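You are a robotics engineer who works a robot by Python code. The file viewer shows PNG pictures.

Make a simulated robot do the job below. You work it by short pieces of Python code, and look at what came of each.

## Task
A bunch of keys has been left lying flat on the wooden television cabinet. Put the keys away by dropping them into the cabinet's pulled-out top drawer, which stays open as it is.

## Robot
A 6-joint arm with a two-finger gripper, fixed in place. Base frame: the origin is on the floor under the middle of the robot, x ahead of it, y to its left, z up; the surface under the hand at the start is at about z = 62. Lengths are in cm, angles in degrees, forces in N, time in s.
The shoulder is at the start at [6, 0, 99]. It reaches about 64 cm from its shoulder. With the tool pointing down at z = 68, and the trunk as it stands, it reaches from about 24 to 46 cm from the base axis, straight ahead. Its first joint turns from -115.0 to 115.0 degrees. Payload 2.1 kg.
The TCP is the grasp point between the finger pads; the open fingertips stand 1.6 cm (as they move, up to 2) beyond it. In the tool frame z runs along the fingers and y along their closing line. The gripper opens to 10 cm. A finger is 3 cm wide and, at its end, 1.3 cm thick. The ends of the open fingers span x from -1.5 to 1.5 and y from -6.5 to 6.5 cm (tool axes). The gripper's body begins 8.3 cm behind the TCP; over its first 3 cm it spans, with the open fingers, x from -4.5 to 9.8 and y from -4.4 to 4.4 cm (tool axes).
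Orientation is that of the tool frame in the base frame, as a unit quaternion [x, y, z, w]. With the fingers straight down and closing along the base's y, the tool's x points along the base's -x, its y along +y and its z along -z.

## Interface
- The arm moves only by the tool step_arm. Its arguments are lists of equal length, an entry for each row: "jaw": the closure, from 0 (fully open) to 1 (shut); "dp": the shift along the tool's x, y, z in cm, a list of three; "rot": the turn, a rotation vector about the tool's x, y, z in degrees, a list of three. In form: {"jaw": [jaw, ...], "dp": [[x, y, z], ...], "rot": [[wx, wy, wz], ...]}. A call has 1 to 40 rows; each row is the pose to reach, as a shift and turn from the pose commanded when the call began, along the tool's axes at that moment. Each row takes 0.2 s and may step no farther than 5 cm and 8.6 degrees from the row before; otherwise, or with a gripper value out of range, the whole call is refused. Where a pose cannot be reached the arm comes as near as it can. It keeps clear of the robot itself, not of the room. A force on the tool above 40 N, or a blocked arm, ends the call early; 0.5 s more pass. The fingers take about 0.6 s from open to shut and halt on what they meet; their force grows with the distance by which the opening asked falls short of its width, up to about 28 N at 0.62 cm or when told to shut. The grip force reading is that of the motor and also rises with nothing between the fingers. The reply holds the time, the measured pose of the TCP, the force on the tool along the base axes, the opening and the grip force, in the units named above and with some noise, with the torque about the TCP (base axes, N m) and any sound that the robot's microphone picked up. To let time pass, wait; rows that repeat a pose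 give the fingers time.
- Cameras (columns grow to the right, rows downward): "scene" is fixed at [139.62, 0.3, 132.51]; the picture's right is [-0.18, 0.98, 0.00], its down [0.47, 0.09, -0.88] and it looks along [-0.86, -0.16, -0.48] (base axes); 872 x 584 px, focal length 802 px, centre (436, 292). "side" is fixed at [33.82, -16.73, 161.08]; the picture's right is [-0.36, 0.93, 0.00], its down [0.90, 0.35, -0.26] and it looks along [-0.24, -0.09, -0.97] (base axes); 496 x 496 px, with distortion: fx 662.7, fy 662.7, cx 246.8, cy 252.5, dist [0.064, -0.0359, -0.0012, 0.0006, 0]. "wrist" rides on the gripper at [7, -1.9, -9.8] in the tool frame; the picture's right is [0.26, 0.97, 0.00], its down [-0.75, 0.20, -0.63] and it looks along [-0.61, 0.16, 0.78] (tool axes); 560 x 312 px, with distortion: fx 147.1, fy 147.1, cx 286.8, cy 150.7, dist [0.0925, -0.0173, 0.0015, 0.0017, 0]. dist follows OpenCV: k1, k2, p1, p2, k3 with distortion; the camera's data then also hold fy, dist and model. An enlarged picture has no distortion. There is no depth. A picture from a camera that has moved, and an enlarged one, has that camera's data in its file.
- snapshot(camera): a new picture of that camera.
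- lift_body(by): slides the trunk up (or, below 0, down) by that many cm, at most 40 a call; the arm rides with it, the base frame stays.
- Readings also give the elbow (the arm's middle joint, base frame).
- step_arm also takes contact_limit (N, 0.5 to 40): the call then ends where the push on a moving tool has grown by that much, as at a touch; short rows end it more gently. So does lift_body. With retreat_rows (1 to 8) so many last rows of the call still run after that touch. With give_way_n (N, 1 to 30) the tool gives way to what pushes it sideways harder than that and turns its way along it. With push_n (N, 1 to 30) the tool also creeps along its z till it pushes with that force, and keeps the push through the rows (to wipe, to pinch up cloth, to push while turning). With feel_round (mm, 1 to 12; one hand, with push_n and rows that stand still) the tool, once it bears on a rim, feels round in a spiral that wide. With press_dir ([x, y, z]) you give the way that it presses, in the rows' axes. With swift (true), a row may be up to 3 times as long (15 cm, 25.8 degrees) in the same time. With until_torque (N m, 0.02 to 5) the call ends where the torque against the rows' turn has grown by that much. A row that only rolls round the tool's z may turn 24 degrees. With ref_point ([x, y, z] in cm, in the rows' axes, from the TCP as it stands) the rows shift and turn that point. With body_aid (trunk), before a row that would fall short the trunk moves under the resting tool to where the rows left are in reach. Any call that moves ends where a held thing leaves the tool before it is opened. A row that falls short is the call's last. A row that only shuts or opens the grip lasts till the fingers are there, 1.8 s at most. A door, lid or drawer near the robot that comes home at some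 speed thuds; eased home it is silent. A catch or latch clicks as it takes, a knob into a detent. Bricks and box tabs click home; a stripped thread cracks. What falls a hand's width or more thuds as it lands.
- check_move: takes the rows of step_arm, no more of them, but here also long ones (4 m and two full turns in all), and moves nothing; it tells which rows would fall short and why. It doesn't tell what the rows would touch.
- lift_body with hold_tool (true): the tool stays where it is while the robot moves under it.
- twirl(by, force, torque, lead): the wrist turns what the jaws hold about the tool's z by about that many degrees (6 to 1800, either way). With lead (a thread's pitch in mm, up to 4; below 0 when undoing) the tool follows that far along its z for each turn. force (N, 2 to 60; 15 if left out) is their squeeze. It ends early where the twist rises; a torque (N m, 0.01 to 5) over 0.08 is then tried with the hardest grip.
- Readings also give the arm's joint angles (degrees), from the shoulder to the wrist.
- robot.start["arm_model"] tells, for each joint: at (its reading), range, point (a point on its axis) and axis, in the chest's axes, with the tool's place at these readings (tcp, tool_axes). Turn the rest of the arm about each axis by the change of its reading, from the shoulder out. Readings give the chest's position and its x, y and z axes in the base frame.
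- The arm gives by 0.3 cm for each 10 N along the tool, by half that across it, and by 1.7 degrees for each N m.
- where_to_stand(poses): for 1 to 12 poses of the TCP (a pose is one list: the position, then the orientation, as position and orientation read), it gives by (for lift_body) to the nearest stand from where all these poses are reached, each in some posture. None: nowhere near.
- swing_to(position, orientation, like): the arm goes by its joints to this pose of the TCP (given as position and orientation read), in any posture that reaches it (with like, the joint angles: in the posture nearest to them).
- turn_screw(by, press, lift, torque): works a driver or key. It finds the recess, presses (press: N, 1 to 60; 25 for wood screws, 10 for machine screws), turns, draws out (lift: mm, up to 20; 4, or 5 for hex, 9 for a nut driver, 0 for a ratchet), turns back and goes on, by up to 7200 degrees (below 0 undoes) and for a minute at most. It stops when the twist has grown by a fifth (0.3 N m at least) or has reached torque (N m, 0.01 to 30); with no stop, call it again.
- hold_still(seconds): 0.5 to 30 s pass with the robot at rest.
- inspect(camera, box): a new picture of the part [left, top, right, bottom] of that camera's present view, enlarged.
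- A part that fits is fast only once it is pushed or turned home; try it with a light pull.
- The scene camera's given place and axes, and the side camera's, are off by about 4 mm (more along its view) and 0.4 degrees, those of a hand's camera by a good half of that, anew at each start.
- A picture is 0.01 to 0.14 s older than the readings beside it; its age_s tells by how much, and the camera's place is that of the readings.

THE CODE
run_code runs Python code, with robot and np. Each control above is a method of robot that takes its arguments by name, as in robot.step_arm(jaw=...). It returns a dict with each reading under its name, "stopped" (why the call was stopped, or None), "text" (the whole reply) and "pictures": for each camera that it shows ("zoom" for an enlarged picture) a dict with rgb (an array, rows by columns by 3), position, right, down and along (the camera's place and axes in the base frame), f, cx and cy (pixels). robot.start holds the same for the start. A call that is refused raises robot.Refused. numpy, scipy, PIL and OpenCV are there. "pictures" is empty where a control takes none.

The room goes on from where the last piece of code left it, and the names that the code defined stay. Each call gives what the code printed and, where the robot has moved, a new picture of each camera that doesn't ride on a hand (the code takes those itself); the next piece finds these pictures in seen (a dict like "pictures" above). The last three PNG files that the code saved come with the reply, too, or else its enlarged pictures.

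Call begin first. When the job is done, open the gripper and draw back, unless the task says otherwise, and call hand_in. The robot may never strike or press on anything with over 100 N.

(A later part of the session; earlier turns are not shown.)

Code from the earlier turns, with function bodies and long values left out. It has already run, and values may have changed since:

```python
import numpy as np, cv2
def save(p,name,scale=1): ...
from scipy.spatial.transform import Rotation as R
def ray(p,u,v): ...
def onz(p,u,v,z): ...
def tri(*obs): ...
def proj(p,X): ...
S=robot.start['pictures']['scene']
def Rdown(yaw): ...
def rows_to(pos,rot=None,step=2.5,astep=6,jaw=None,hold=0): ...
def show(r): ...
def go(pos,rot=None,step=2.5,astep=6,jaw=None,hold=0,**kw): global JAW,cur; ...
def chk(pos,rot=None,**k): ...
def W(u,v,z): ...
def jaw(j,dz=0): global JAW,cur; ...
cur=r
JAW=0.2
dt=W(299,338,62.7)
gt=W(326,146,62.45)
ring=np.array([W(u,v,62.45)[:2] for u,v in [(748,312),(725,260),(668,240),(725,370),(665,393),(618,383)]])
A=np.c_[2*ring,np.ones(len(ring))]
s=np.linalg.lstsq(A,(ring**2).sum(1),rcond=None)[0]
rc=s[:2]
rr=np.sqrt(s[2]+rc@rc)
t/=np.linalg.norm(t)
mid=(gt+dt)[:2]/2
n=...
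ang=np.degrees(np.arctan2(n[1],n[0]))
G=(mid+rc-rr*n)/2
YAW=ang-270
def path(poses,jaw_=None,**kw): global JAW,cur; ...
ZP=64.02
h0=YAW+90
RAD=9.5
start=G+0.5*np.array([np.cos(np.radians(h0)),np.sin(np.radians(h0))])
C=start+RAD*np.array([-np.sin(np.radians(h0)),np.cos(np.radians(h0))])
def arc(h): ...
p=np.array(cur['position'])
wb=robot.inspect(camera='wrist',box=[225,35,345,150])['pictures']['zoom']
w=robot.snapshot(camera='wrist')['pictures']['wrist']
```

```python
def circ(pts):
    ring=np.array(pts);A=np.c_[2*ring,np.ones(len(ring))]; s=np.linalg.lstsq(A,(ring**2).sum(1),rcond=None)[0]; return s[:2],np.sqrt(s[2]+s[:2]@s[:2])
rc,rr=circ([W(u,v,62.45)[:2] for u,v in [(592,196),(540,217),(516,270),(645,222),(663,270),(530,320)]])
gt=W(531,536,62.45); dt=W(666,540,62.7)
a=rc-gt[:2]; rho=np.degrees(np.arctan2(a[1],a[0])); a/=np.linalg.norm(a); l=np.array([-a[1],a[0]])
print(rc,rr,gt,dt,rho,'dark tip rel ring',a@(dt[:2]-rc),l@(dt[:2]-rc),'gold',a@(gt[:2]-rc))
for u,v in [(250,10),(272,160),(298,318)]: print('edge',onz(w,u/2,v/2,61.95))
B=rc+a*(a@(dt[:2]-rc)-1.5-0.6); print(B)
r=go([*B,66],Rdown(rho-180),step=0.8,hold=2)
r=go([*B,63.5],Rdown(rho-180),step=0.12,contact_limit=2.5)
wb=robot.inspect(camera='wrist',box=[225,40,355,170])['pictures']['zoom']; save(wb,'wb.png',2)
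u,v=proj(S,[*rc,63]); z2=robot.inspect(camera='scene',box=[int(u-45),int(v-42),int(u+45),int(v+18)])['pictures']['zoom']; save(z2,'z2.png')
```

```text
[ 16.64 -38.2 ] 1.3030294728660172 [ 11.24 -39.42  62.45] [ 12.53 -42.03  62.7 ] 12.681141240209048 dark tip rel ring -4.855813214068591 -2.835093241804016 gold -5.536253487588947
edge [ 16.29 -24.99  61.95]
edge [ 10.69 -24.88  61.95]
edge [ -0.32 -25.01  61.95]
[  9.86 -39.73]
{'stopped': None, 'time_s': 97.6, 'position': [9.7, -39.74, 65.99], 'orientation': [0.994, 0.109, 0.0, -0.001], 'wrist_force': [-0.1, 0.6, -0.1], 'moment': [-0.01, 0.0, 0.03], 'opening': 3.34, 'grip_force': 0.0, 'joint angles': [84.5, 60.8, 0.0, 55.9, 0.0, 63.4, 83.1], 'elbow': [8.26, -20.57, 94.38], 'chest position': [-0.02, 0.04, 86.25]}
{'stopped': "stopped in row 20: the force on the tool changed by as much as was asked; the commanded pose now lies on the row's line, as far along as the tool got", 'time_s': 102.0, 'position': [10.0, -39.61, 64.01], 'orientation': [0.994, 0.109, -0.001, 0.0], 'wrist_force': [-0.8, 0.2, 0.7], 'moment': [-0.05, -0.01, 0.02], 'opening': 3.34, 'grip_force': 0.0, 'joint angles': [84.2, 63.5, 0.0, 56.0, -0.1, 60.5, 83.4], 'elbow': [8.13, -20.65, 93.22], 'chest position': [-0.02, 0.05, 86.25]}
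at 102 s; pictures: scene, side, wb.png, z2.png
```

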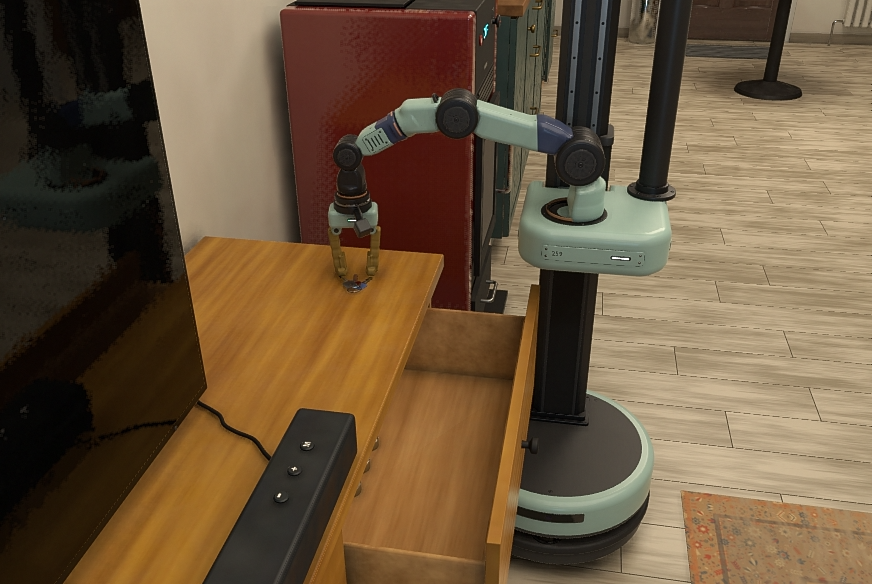

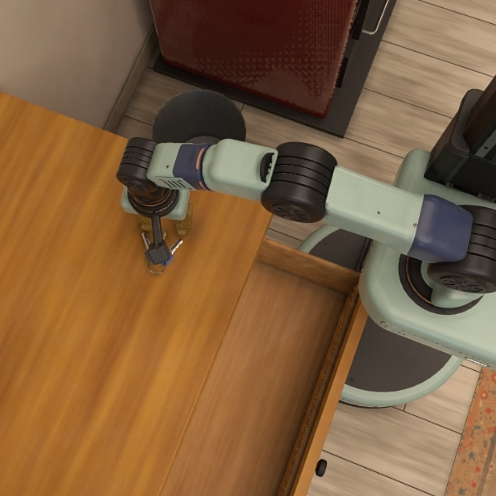

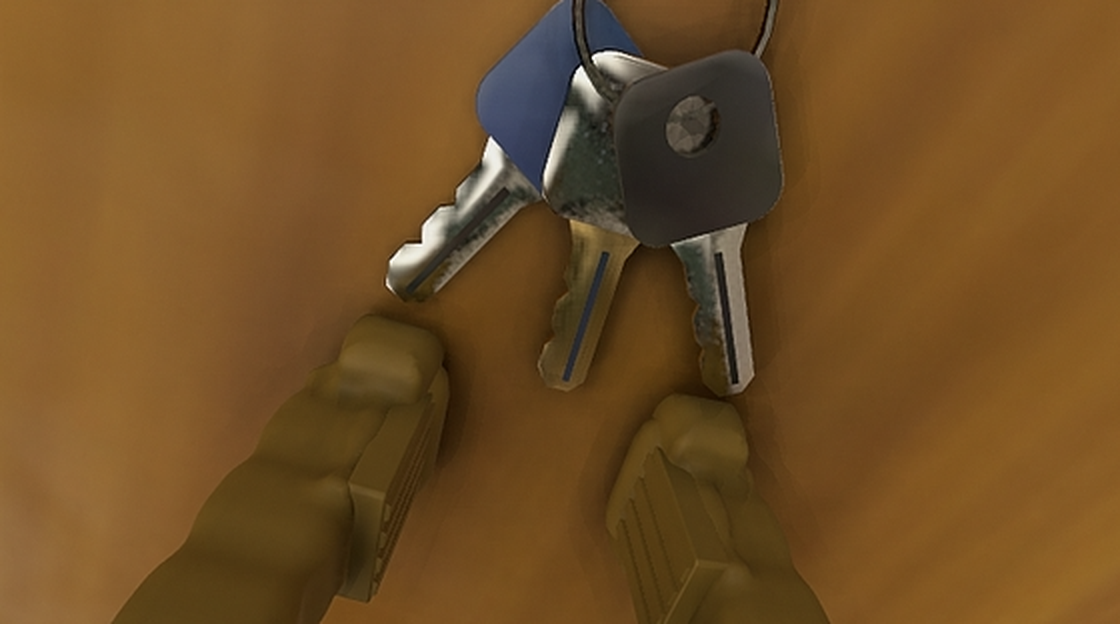

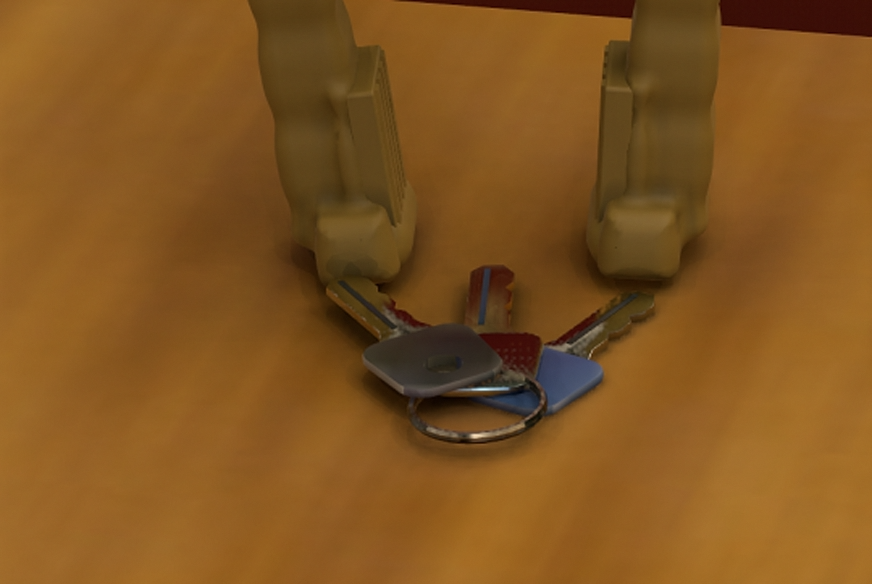

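```python
ZP=63.98; L=4.2; RAD=9.0
com=rc-a*2.15
C=com+RAD*np.array([-np.sin(np.radians(rho)),np.cos(np.radians(rho))])
def arc(h):
    hr=np.radians(h); c=C+RAD*np.array([np.sin(hr),-np.cos(hr)])
    return ([*(c-L*np.array([np.cos(hr),np.sin(hr)])),ZP],Rdown(h-180))
print(arc(rho)[0],arc(90)[0])
r=path([arc(h) for h in np.linspace(rho,48,18)],contact_limit=12)
def look():
    global wb,z2
    wb=robot.inspect(camera='wrist',box=[225,30,355,160])['pictures']['zoom']; save(wb,'wb.png',2)
    p=np.array(cur['position'])+R.from_quat(cur['orientation']).apply([3,0,0])
    u,v=proj(S,p); z2=robot.inspect(camera='scene',box=[int(u-50),int(v-30),int(u+50),int(v+37)])['pictures']['zoom']; save(z2,'z2.png')
look()
```

```text
[np.float64(10.447919981133413), np.float64(-39.5960958158752), 63.98] [np.float64(21.569742883721798), np.float64(-34.09362872909509), 63.98]
{'stopped': None, 'time_s': 106.0, 'position': [16.47, -39.02, 63.9], 'orientation': [0.913, 0.409, -0.001, 0.002], 'wrist_force': [-1.1, 0.1, 2.9], 'moment': [0.06, 0.08, 0.03], 'opening': 3.38, 'grip_force': 0.1, 'joint angles': [75.1, 65.5, 0.0, 51.8, -0.1, 62.5, 56.8], 'elbow': [11.37, -20.79, 92.92], 'chest position': [-0.04, 0.07, 86.26]}
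at 106 s; pictures: scene, side, wb.png, z2.png
```

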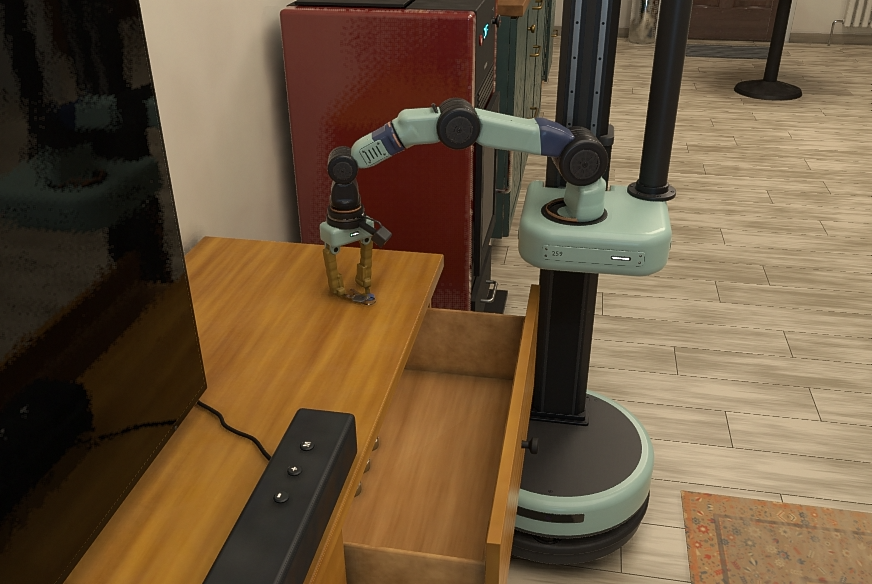

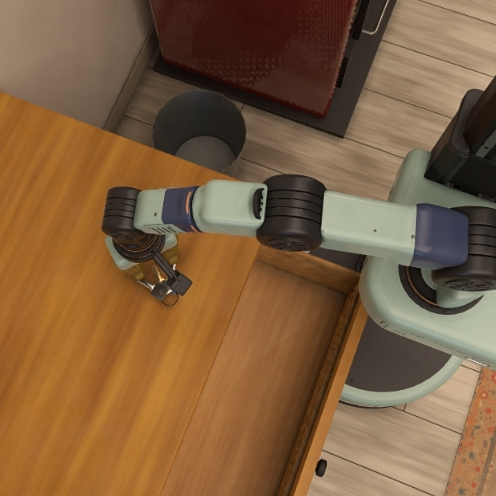

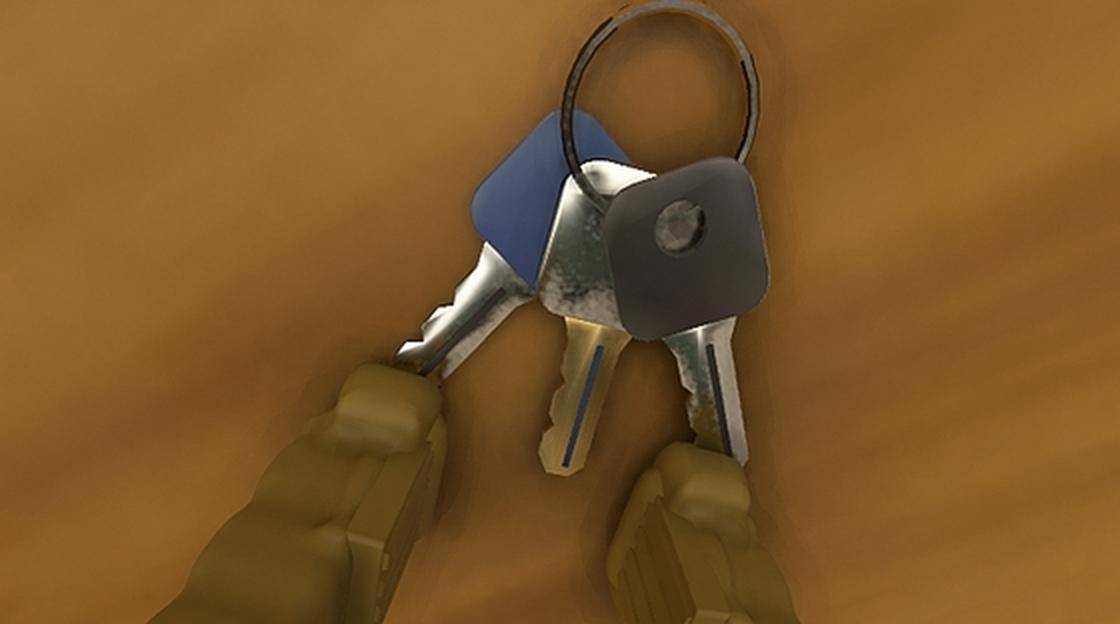

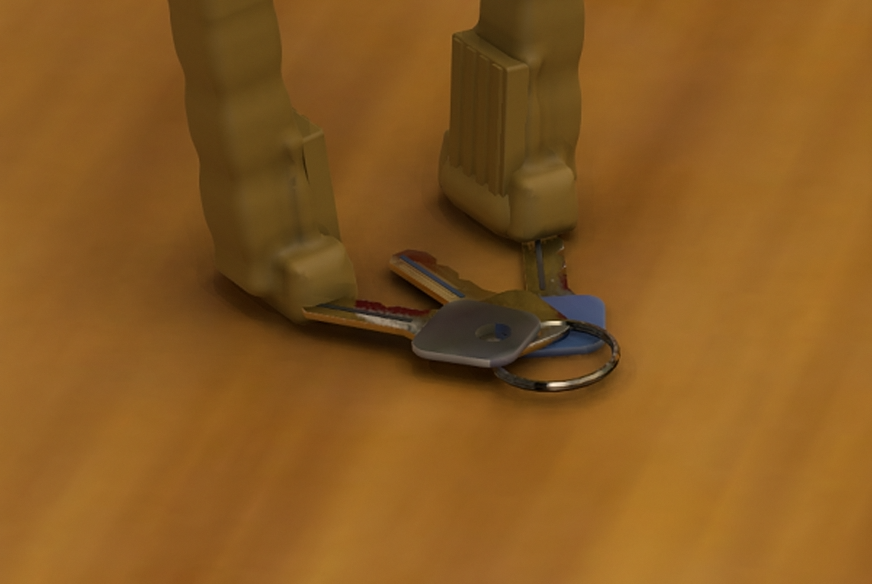

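```python
ZP=63.94
r=path([arc(h) for h in np.linspace(50,90,20)],contact_limit=12)
look()
w=robot.snapshot(camera='wrist')['pictures']['wrist']; save(w,'w.png',2)
```

```text
{'stopped': None, 'time_s': 110.5, 'position': [21.61, -34.25, 64.19], 'orientation': [0.707, 0.707, 0.001, 0.003], 'wrist_force': [0.3, -0.6, 2.4], 'moment': [0.01, 0.1, 0.05], 'opening': 3.36, 'grip_force': 0.1, 'joint angles': [65.6, 55.7, 0.0, 72.1, 0.1, 52.0, 24.4], 'elbow': [14.17, -18.08, 96.42], 'chest position': [-0.04, 0.06, 86.25]}
at 110 s; pictures: scene, side, wb.png, z2.png, w.png
```

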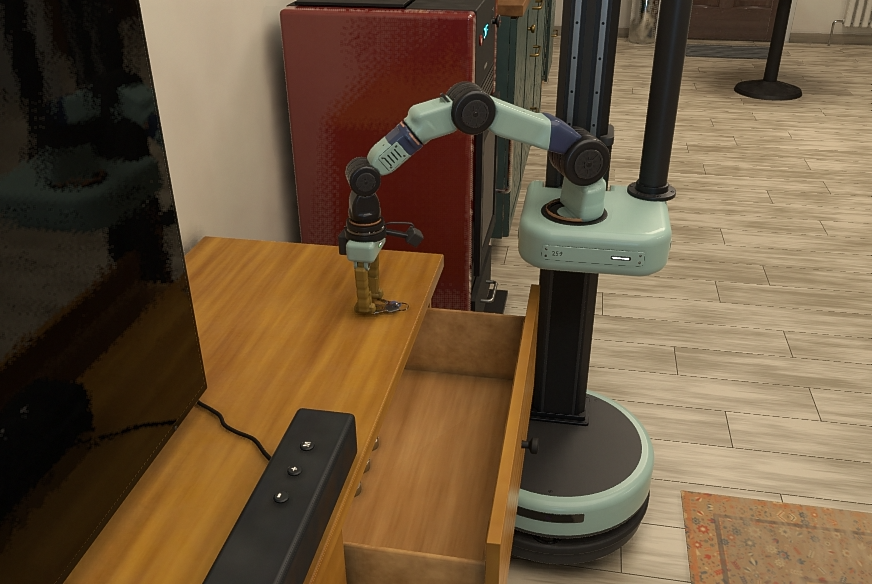

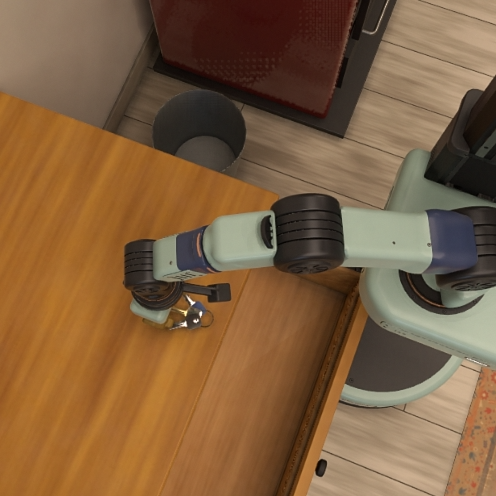

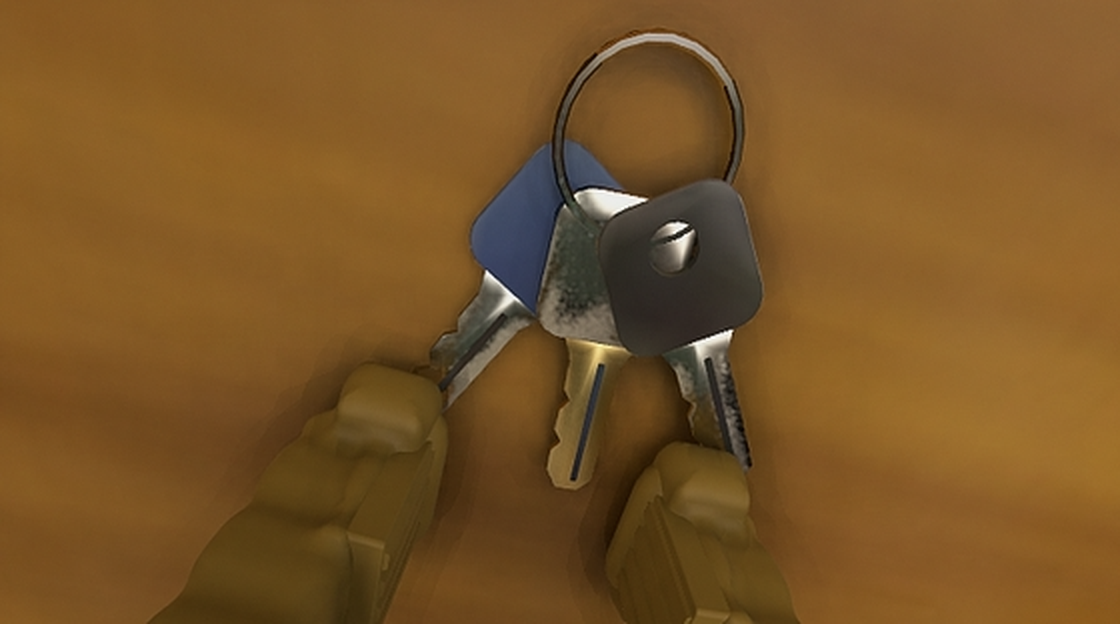

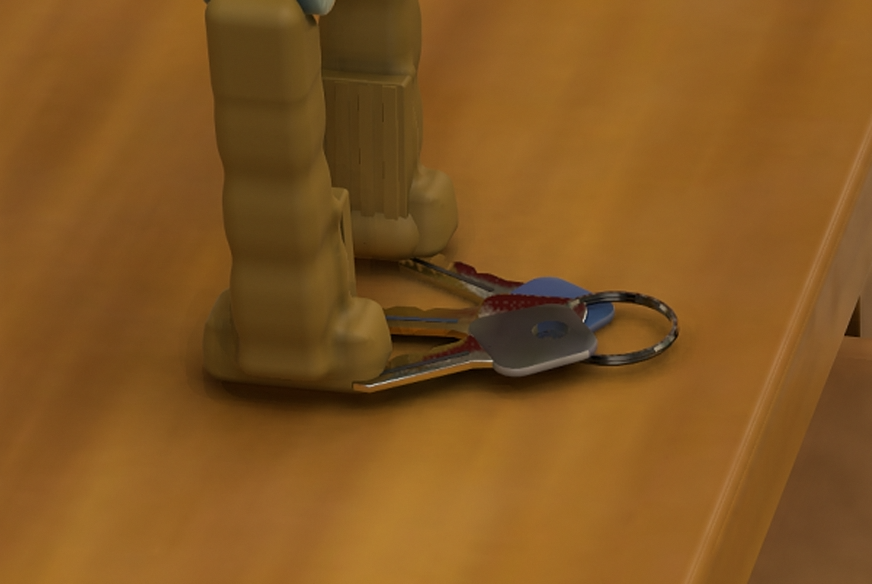

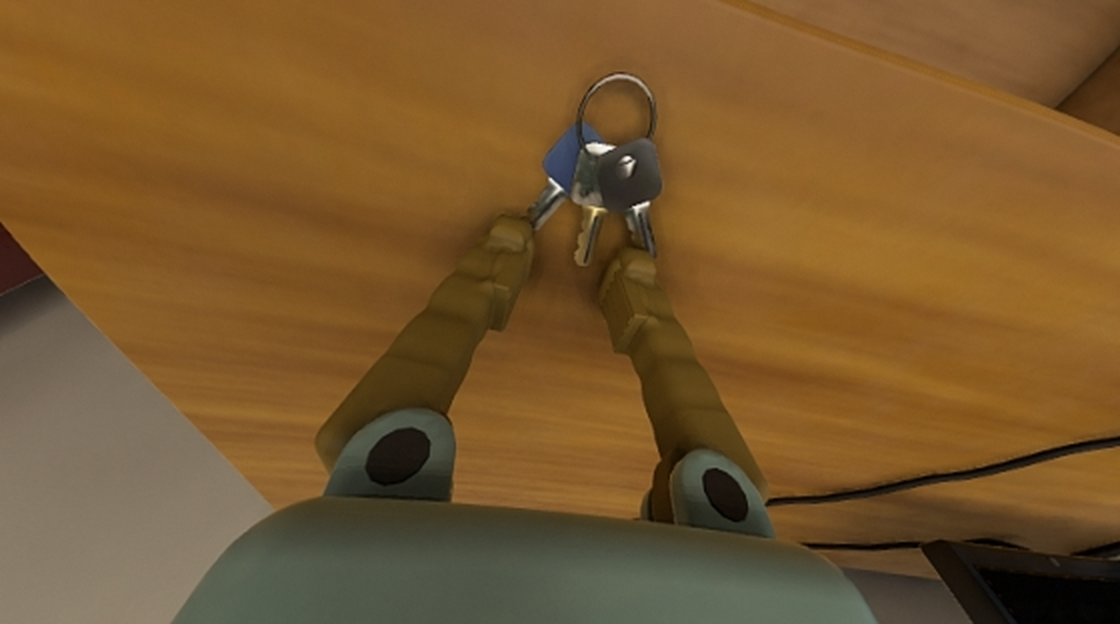

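```python
p=np.array(cur['position'])
r=path([([p[0],p[1],z],Rdown(-90)) for z in (64.6,65.2,66,67,68)])
r=go([21.6,-30.5,68.5],Rdown(-90),step=1,hold=3)
wb=robot.inspect(camera='wrist',box=[240,10,360,140])['pictures']['zoom']; save(wb,'wb.png',2)
u,v=proj(S,[21.6,-28,62.5]); z2=robot.inspect(camera='scene',box=[int(u-45),int(v-30),int(u+45),int(v+30)])['pictures']['zoom']; save(z2,'z2.png')
```

```text
{'stopped': None, 'time_s': 111.8, 'position': [21.51, -34.32, 67.81], 'orientation': [0.708, 0.706, 0.002, -0.001], 'wrist_force': [0.3, 0.2, 0.2], 'moment': [-0.04, 0.01, 0.0], 'opening': 3.36, 'grip_force': 0.0, 'joint angles': [65.7, 51.0, 0.0, 70.0, 0.2, 59.2, 24.3], 'elbow': [13.85, -16.97, 97.49], 'chest position': [-0.03, 0.05, 86.25]}
{'stopped': None, 'time_s': 113.2, 'position': [21.57, -30.42, 68.57], 'orientation': [0.708, 0.706, 0.002, -0.002], 'wrist_force': [-1.0, -0.1, 0.4], 'moment': [-0.03, 0.04, 0.02], 'opening': 3.36, 'grip_force': 0.0, 'joint angles': [63.0, 41.1, 0.0, 87.4, 0.2, 51.8, 27.0], 'elbow': [13.69, -14.96, 100.55], 'chest position': [-0.02, 0.05, 86.25]}
at 113 s; pictures: scene, side, wb.png, z2.png
```

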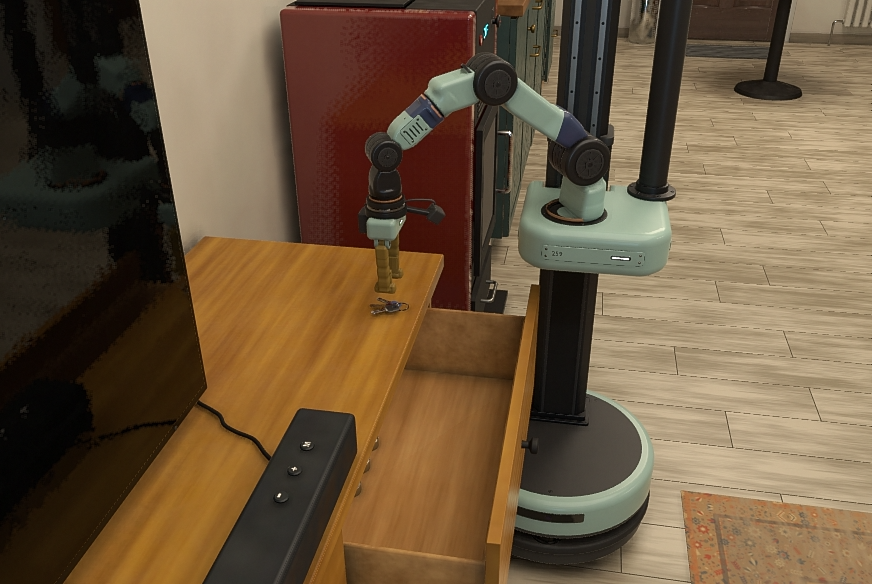

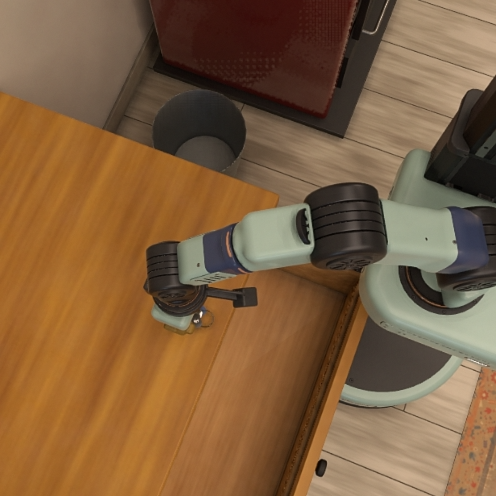

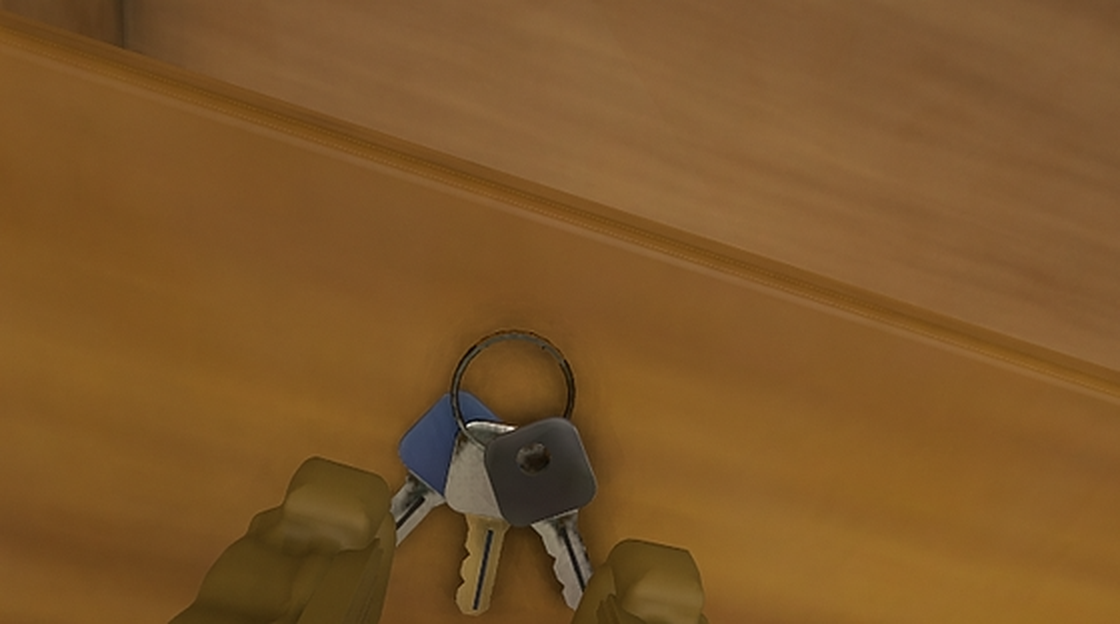

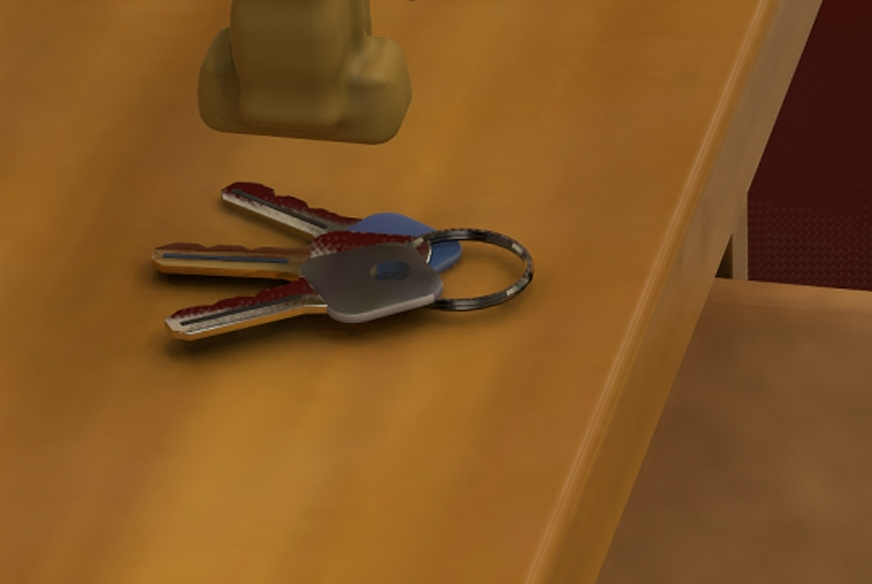

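```python
rc,rr=circ([W(u,v,62.45)[:2] for u,v in [(515,330),(470,348),(450,390),(558,348),(576,388),(463,432)]])
gt=W(472,614,62.45)
a=rc-gt[:2]; rho=np.degrees(np.arctan2(a[1],a[0])); a/=np.linalg.norm(a); l=np.array([-a[1],a[0]])
print(rc,rr,gt,rho)
print('bevel start',W(560,232,61.95),W(200,116,61.95),'mid',W(560,215,61.8),'bottom',W(560,192,59.8))
for n,q in [('blue back',(460,391,62.25)),('blue side',(399,448,62.25)),('dark back',(568,420,62.8)),('dark side',(597,490,62.8)),('silver front',(485,516,62.5)),('silver back',(495,422,62.5))]:
    x=W(*q)[:2]-rc; print(n,round(a@x,2),round(l@x,2))
```

```text
[ 21.37 -28.55] 1.3174517424475451 [ 21.84 -34.1   62.45] 94.78683431620956
bevel start [ 21.45 -25.49  61.95] [ 14.79 -25.42  61.95] mid [ 21.38 -25.24  61.8 ] bottom [ 21.47 -25.06  59.8 ]
blue back -0.14 1.11
blue side -1.61 2.27
dark back -0.16 -1.19
dark side -1.57 -2.2
silver front -2.78 0.13
silver back -0.57 0.29
at 113 s; pictures: none, as the robot has not moved
```

```python
B=rc-a*6.95
r=go([*B,66],Rdown(rho-180),step=0.8,hold=2)
r=go([*B,63.5],Rdown(rho-180),step=0.12,contact_limit=2.5)
z0=cur['position'][2]-0.06
B2=B+a*4.4
r=go([*B2,z0],Rdown(rho-180),step=0.25,contact_limit=12)
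wb=robot.inspect(camera='wrist',box=[225,15,365,145])['pictures']['zoom']; save(wb,'wb.png',2)
u,v=proj(S,[21.4,-27,62.5]); z2=robot.inspect(camera='scene',box=[int(u-45),int(v-30),int(u+45),int(v+30)])['pictures']['zoom']; save(z2,'z2.png')
```

```text
{'stopped': None, 'time_s': 115.3, 'position': [22.09, -35.45, 65.95], 'orientation': [0.677, 0.736, 0.0, 0.0], 'wrist_force': [1.0, 0.0, -1.3], 'moment': [-0.02, 0.01, 0.0], 'opening': 3.36, 'grip_force': 0.1, 'joint angles': [65.7, 57.1, 0.0, 63.1, 0.1, 59.8, 19.5], 'elbow': [14.58, -18.19, 95.48], 'chest position': [-0.02, 0.05, 86.25]}
{'stopped': "stopped in row 19: the force on the tool changed by as much as was asked; the commanded pose now lies on the row's line, as far along as the tool got", 'time_s': 119.6, 'position': [21.93, -35.59, 64.07], 'orientation': [0.677, 0.736, 0.0, 0.001], 'wrist_force': [1.2, 0.4, -0.1], 'moment': [0.01, 0.02, 0.02], 'opening': 3.36, 'grip_force': 0.1, 'joint angles': [65.9, 60.0, 0.0, 63.4, 0.1, 56.6, 19.3], 'elbow': [14.09, -18.52, 94.47], 'chest position': [-0.02, 0.05, 86.25]}
{'stopped': None, 'time_s': 123.8, 'position': [21.46, -30.96, 63.96], 'orientation': [0.675, 0.738, -0.003, 0.0], 'wrist_force': [0.3, -1.8, 3.1], 'moment': [0.01, 0.08, 0.01], 'opening': 3.36, 'grip_force': 0.1, 'joint angles': [63.2, 48.9, 0.0, 86.8, -0.4, 44.2, 22.1], 'elbow': [14.33, -16.28, 98.24], 'chest position': [-0.04, 0.06, 86.25]}
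at 124 s; pictures: scene, side, wb.png, z2.png
```

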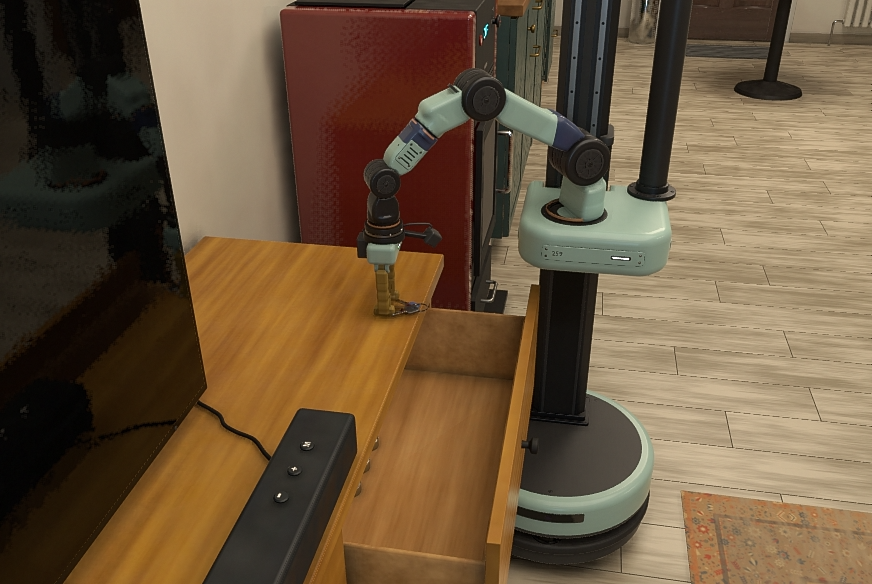

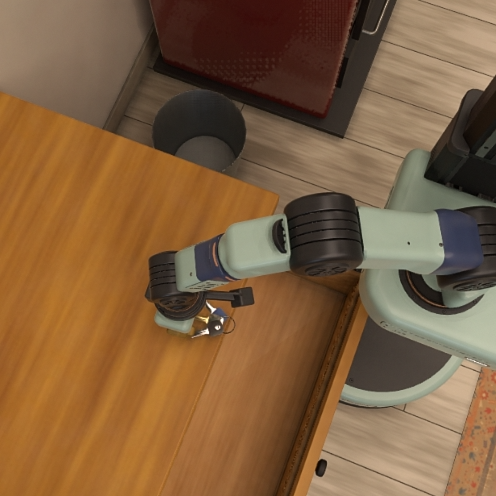

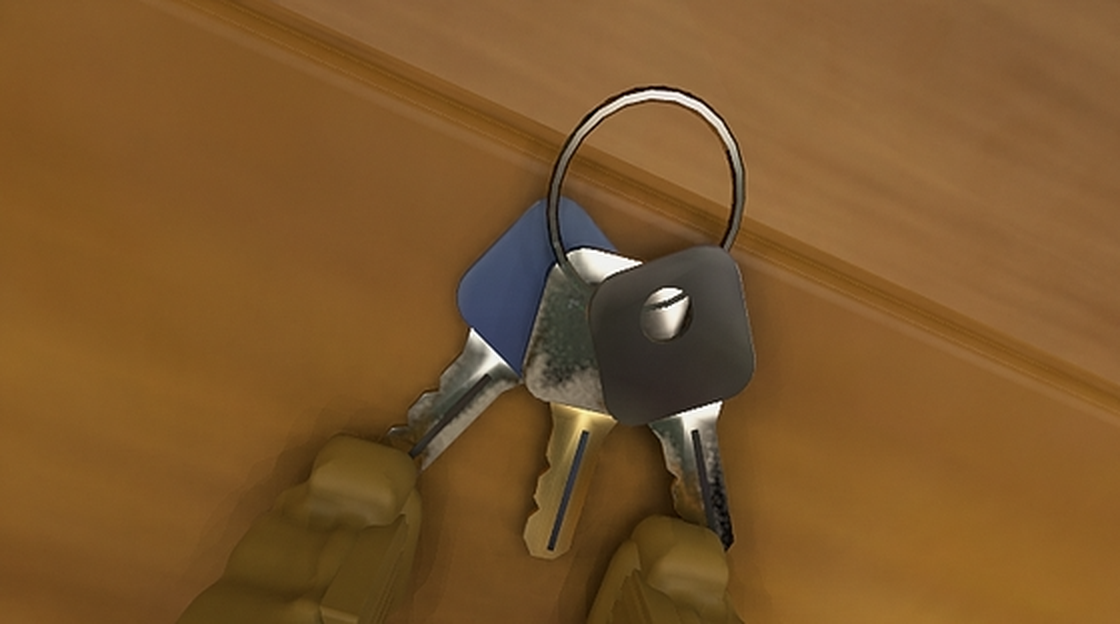

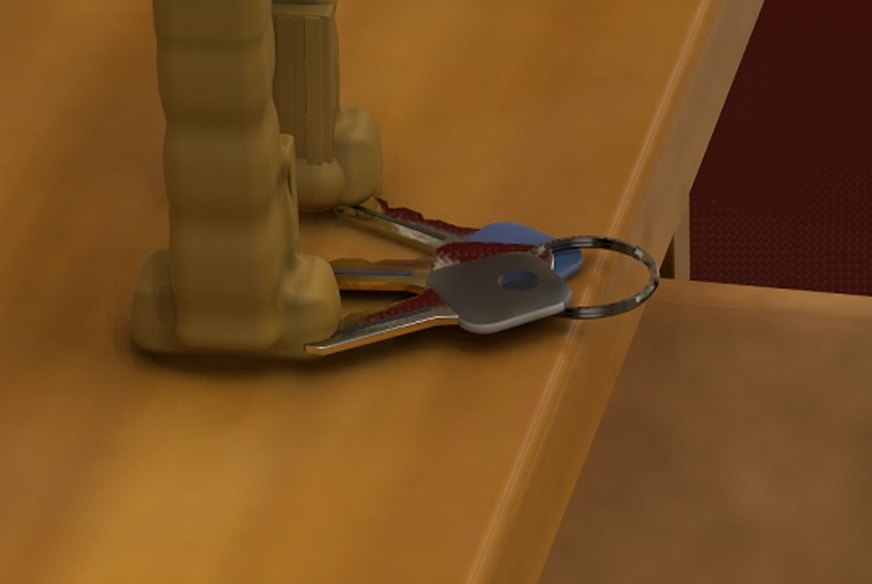

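```python
rc,rr=circ([W(u,v,62.5)[:2] for u,v in [(658,86),(590,112),(546,200),(720,110),(746,180),(733,235)]])
e=W(650,200,61.8); print(rc,rr,'edge mid',e,'bevel start',W(520,165,61.95))
d=float(np.clip(-23.95-rc[1],0,1.4)); print(d)
r=robot.step_arm(jaw=[JAW]*8,dp=[[d*(i+1)/8,0,0] for i in range(8)],rot=[[0,0,0]]*8,contact_limit=12); cur=r; show(r)
wb=robot.inspect(camera='wrist',box=[225,15,365,145])['pictures']['zoom']; save(wb,'wb0.png',2)
r=robot.step_arm(jaw=[JAW]*7,dp=[[0,0,-0.2],[0,0,-0.4],[-0.1,0,-0.7],[-0.3,0,-1.2],[-0.3,0,-2],[-0.3,0,-3],[-0.3,0,-4]],rot=[[0,0,0]]*7); cur=r; show(r)
r=go([21,-24.5,68.5],Rdown(-90),step=1,jaw=0.45,hold=3)
wb=robot.inspect(camera='wrist',box=[235,55,345,165])['pictures']['zoom']; save(wb,'wb.png',2)
u,v=proj(S,[21.4,-26,62.5]); z2=robot.inspect(camera='scene',box=[int(u-45),int(v-30),int(u+45),int(v+30)])['pictures']['zoom']; save(z2,'z2.png')
```

```text
[ 21.07 -25.2 ] 1.2864122480677593 edge mid [ 21.23 -25.17  61.8 ] bevel start [ 19.39 -25.38  61.95]
1.2478852920958694
{'stopped': None, 'time_s': 125.9, 'position': [21.49, -29.73, 64.05], 'orientation': [0.675, 0.738, -0.003, 0.0], 'wrist_force': [0.4, -1.0, 2.4], 'moment': [-0.02, 0.1, 0.02], 'opening': 3.36, 'grip_force': 0.0, 'joint angles': [62.4, 46.4, 0.0, 92.0, -0.4, 41.5, 22.8], 'elbow': [14.25, -16.09, 99.31], 'chest position': [-0.03, 0.05, 86.25]}
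{'stopped': None, 'time_s': 127.7, 'position': [21.43, -30.07, 67.9], 'orientation': [0.675, 0.738, -0.002, 0.0], 'wrist_force': [0.3, -0.5, 0.0], 'moment': [-0.03, -0.02, -0.01], 'opening': 3.36, 'grip_force': 0.1, 'joint angles': [62.7, 40.8, 0.0, 90.0, -0.2, 49.1, 22.5], 'elbow': [13.34, -14.54, 100.89], 'chest position': [-0.01, 0.04, 86.25]}
{'stopped': None, 'time_s': 129.6, 'position': [20.84, -24.31, 68.56], 'orientation': [0.708, 0.706, -0.001, 0.001], 'wrist_force': [0.2, 0.1, 0.2], 'moment': [0.0, 0.0, -0.01], 'opening': 5.48, 'grip_force': 0.1, 'joint angles': [58.5, 28.9, 0.0, 110.5, -0.3, 40.4, 31.8], 'elbow': [12.96, -11.23, 103.38], 'chest position': [-0.02, 0.05, 86.25]}
at 130 s; pictures: scene, side, wb0.png, wb.png, z2.png
```

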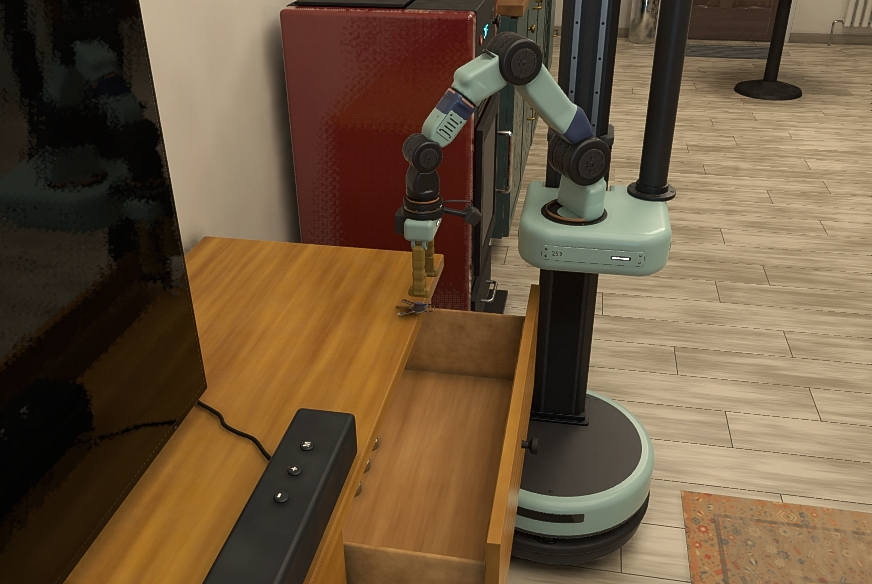

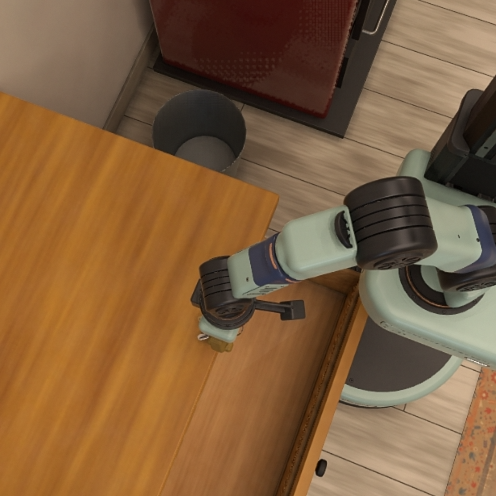

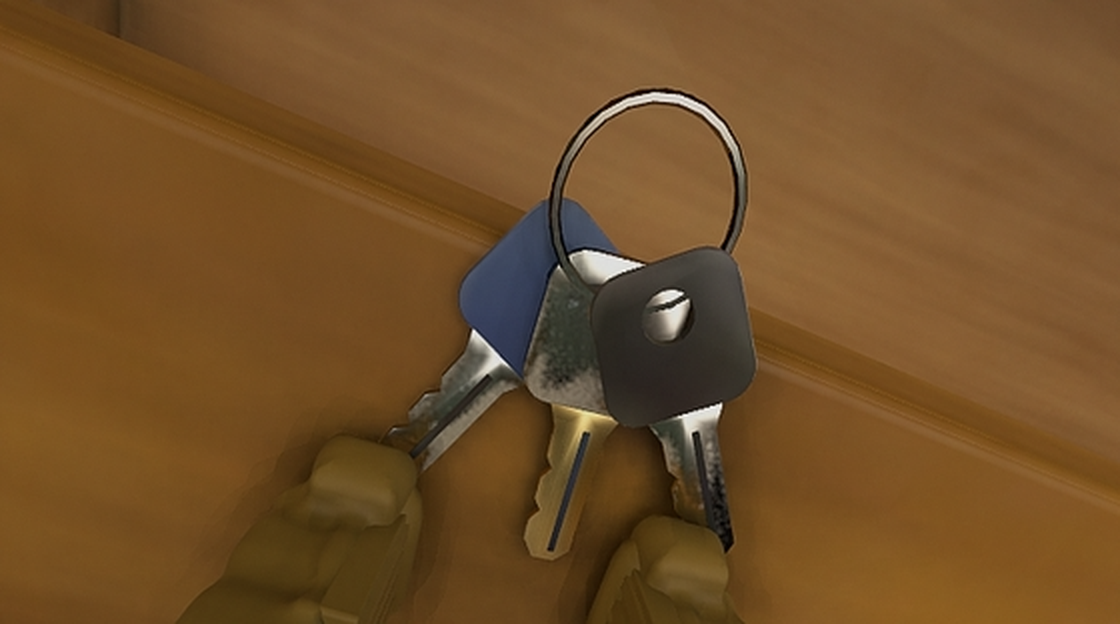

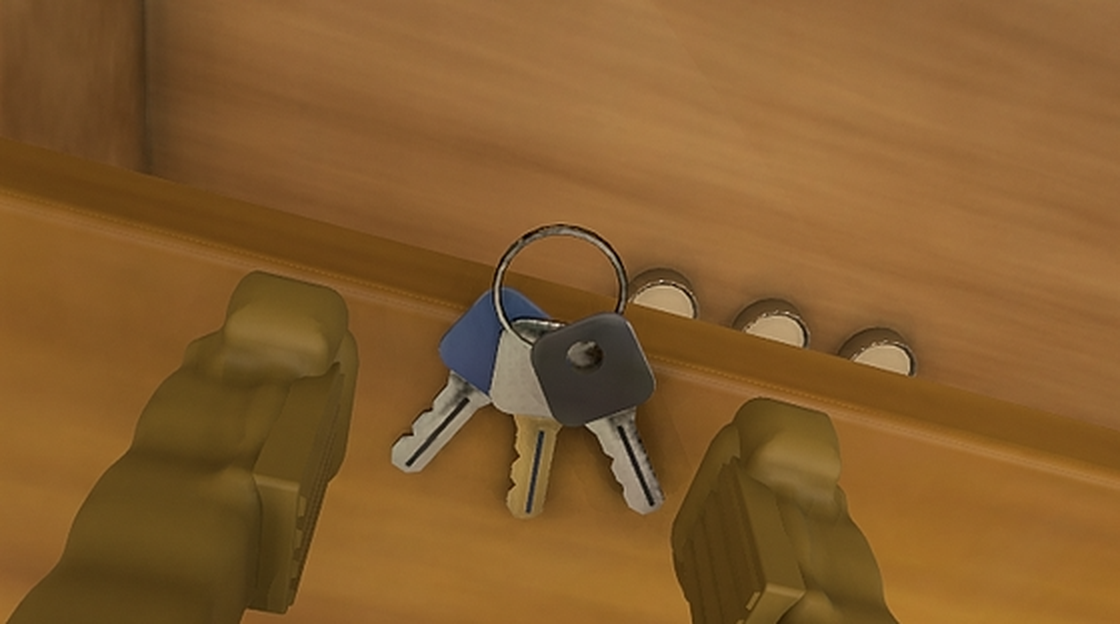

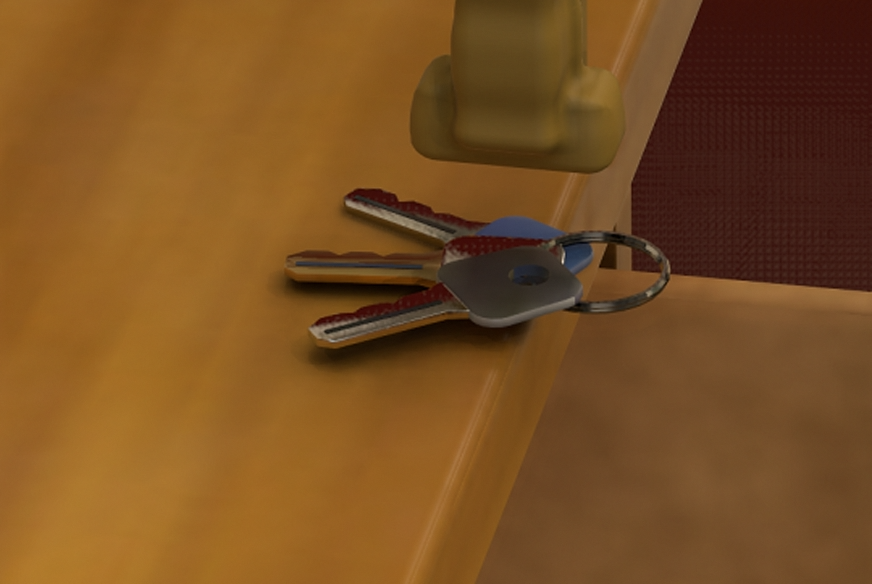

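```python
rc,rr=circ([W(u,v,62.45)[:2] for u,v in [(562,223),(515,243),(492,290),(608,243),(628,288),(508,333)]])
print(rc,rr,'edge',W(400,288,61.75),W(720,365,61.75),'bottom',W(400,238,59.8),W(900,372,59.8))
Gp=np.array([rc[0],-23.3])
chk([*Gp,62.4],Rdown(-90))
r=go([*Gp,65.5],Rdown(-90),step=0.7,hold=3)
r=go([*Gp,62.45],Rdown(-90),step=0.15,contact_limit=2.5)
wb=robot.inspect(camera='wrist',box=[230,95,360,195])['pictures']['zoom']; save(wb,'wb.png',2)
u,v=proj(S,[21.4,-25,62.5]); z2=robot.inspect(camera='scene',box=[int(u-45),int(v-30),int(u+45),int(v+30)])['pictures']['zoom']; save(z2,'z2.png')
```

```text
[ 21.07 -23.9 ] 1.3172331629080423 edge [ 18.02 -24.92  61.75] [ 24.9  -24.86  61.75] bottom [ 17.73 -24.68  59.8 ] [ 29.84 -24.8   59.8 ]
every row is in reach
{'stopped': None, 'time_s': 131.3, 'position': [21.12, -23.58, 65.53], 'orientation': [0.708, 0.706, -0.001, 0.001], 'wrist_force': [0.5, 0.6, -0.5], 'moment': [0.01, 0.0, 0.03], 'opening': 5.48, 'grip_force': 0.1, 'joint angles': [56.9, 33.4, 0.0, 113.8, -0.4, 32.7, 33.5], 'elbow': [13.68, -12.32, 102.75], 'chest position': [-0.02, 0.05, 86.25]}
{'stopped': None, 'time_s': 135.9, 'position': [21.22, -23.34, 62.4], 'orientation': [0.708, 0.706, 0.001, -0.003], 'wrist_force': [0.2, 0.4, -0.3], 'moment': [-0.03, 0.0, 0.01], 'opening': 5.48, 'grip_force': 0.0, 'joint angles': [56.7, 39.7, 0.0, 114.0, 0.0, 26.7, 33.4], 'elbow': [15.11, -13.56, 101.08], 'chest position': [-0.02, 0.04, 86.25]}
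at 136 s; pictures: scene, side, wb.png, z2.png
```

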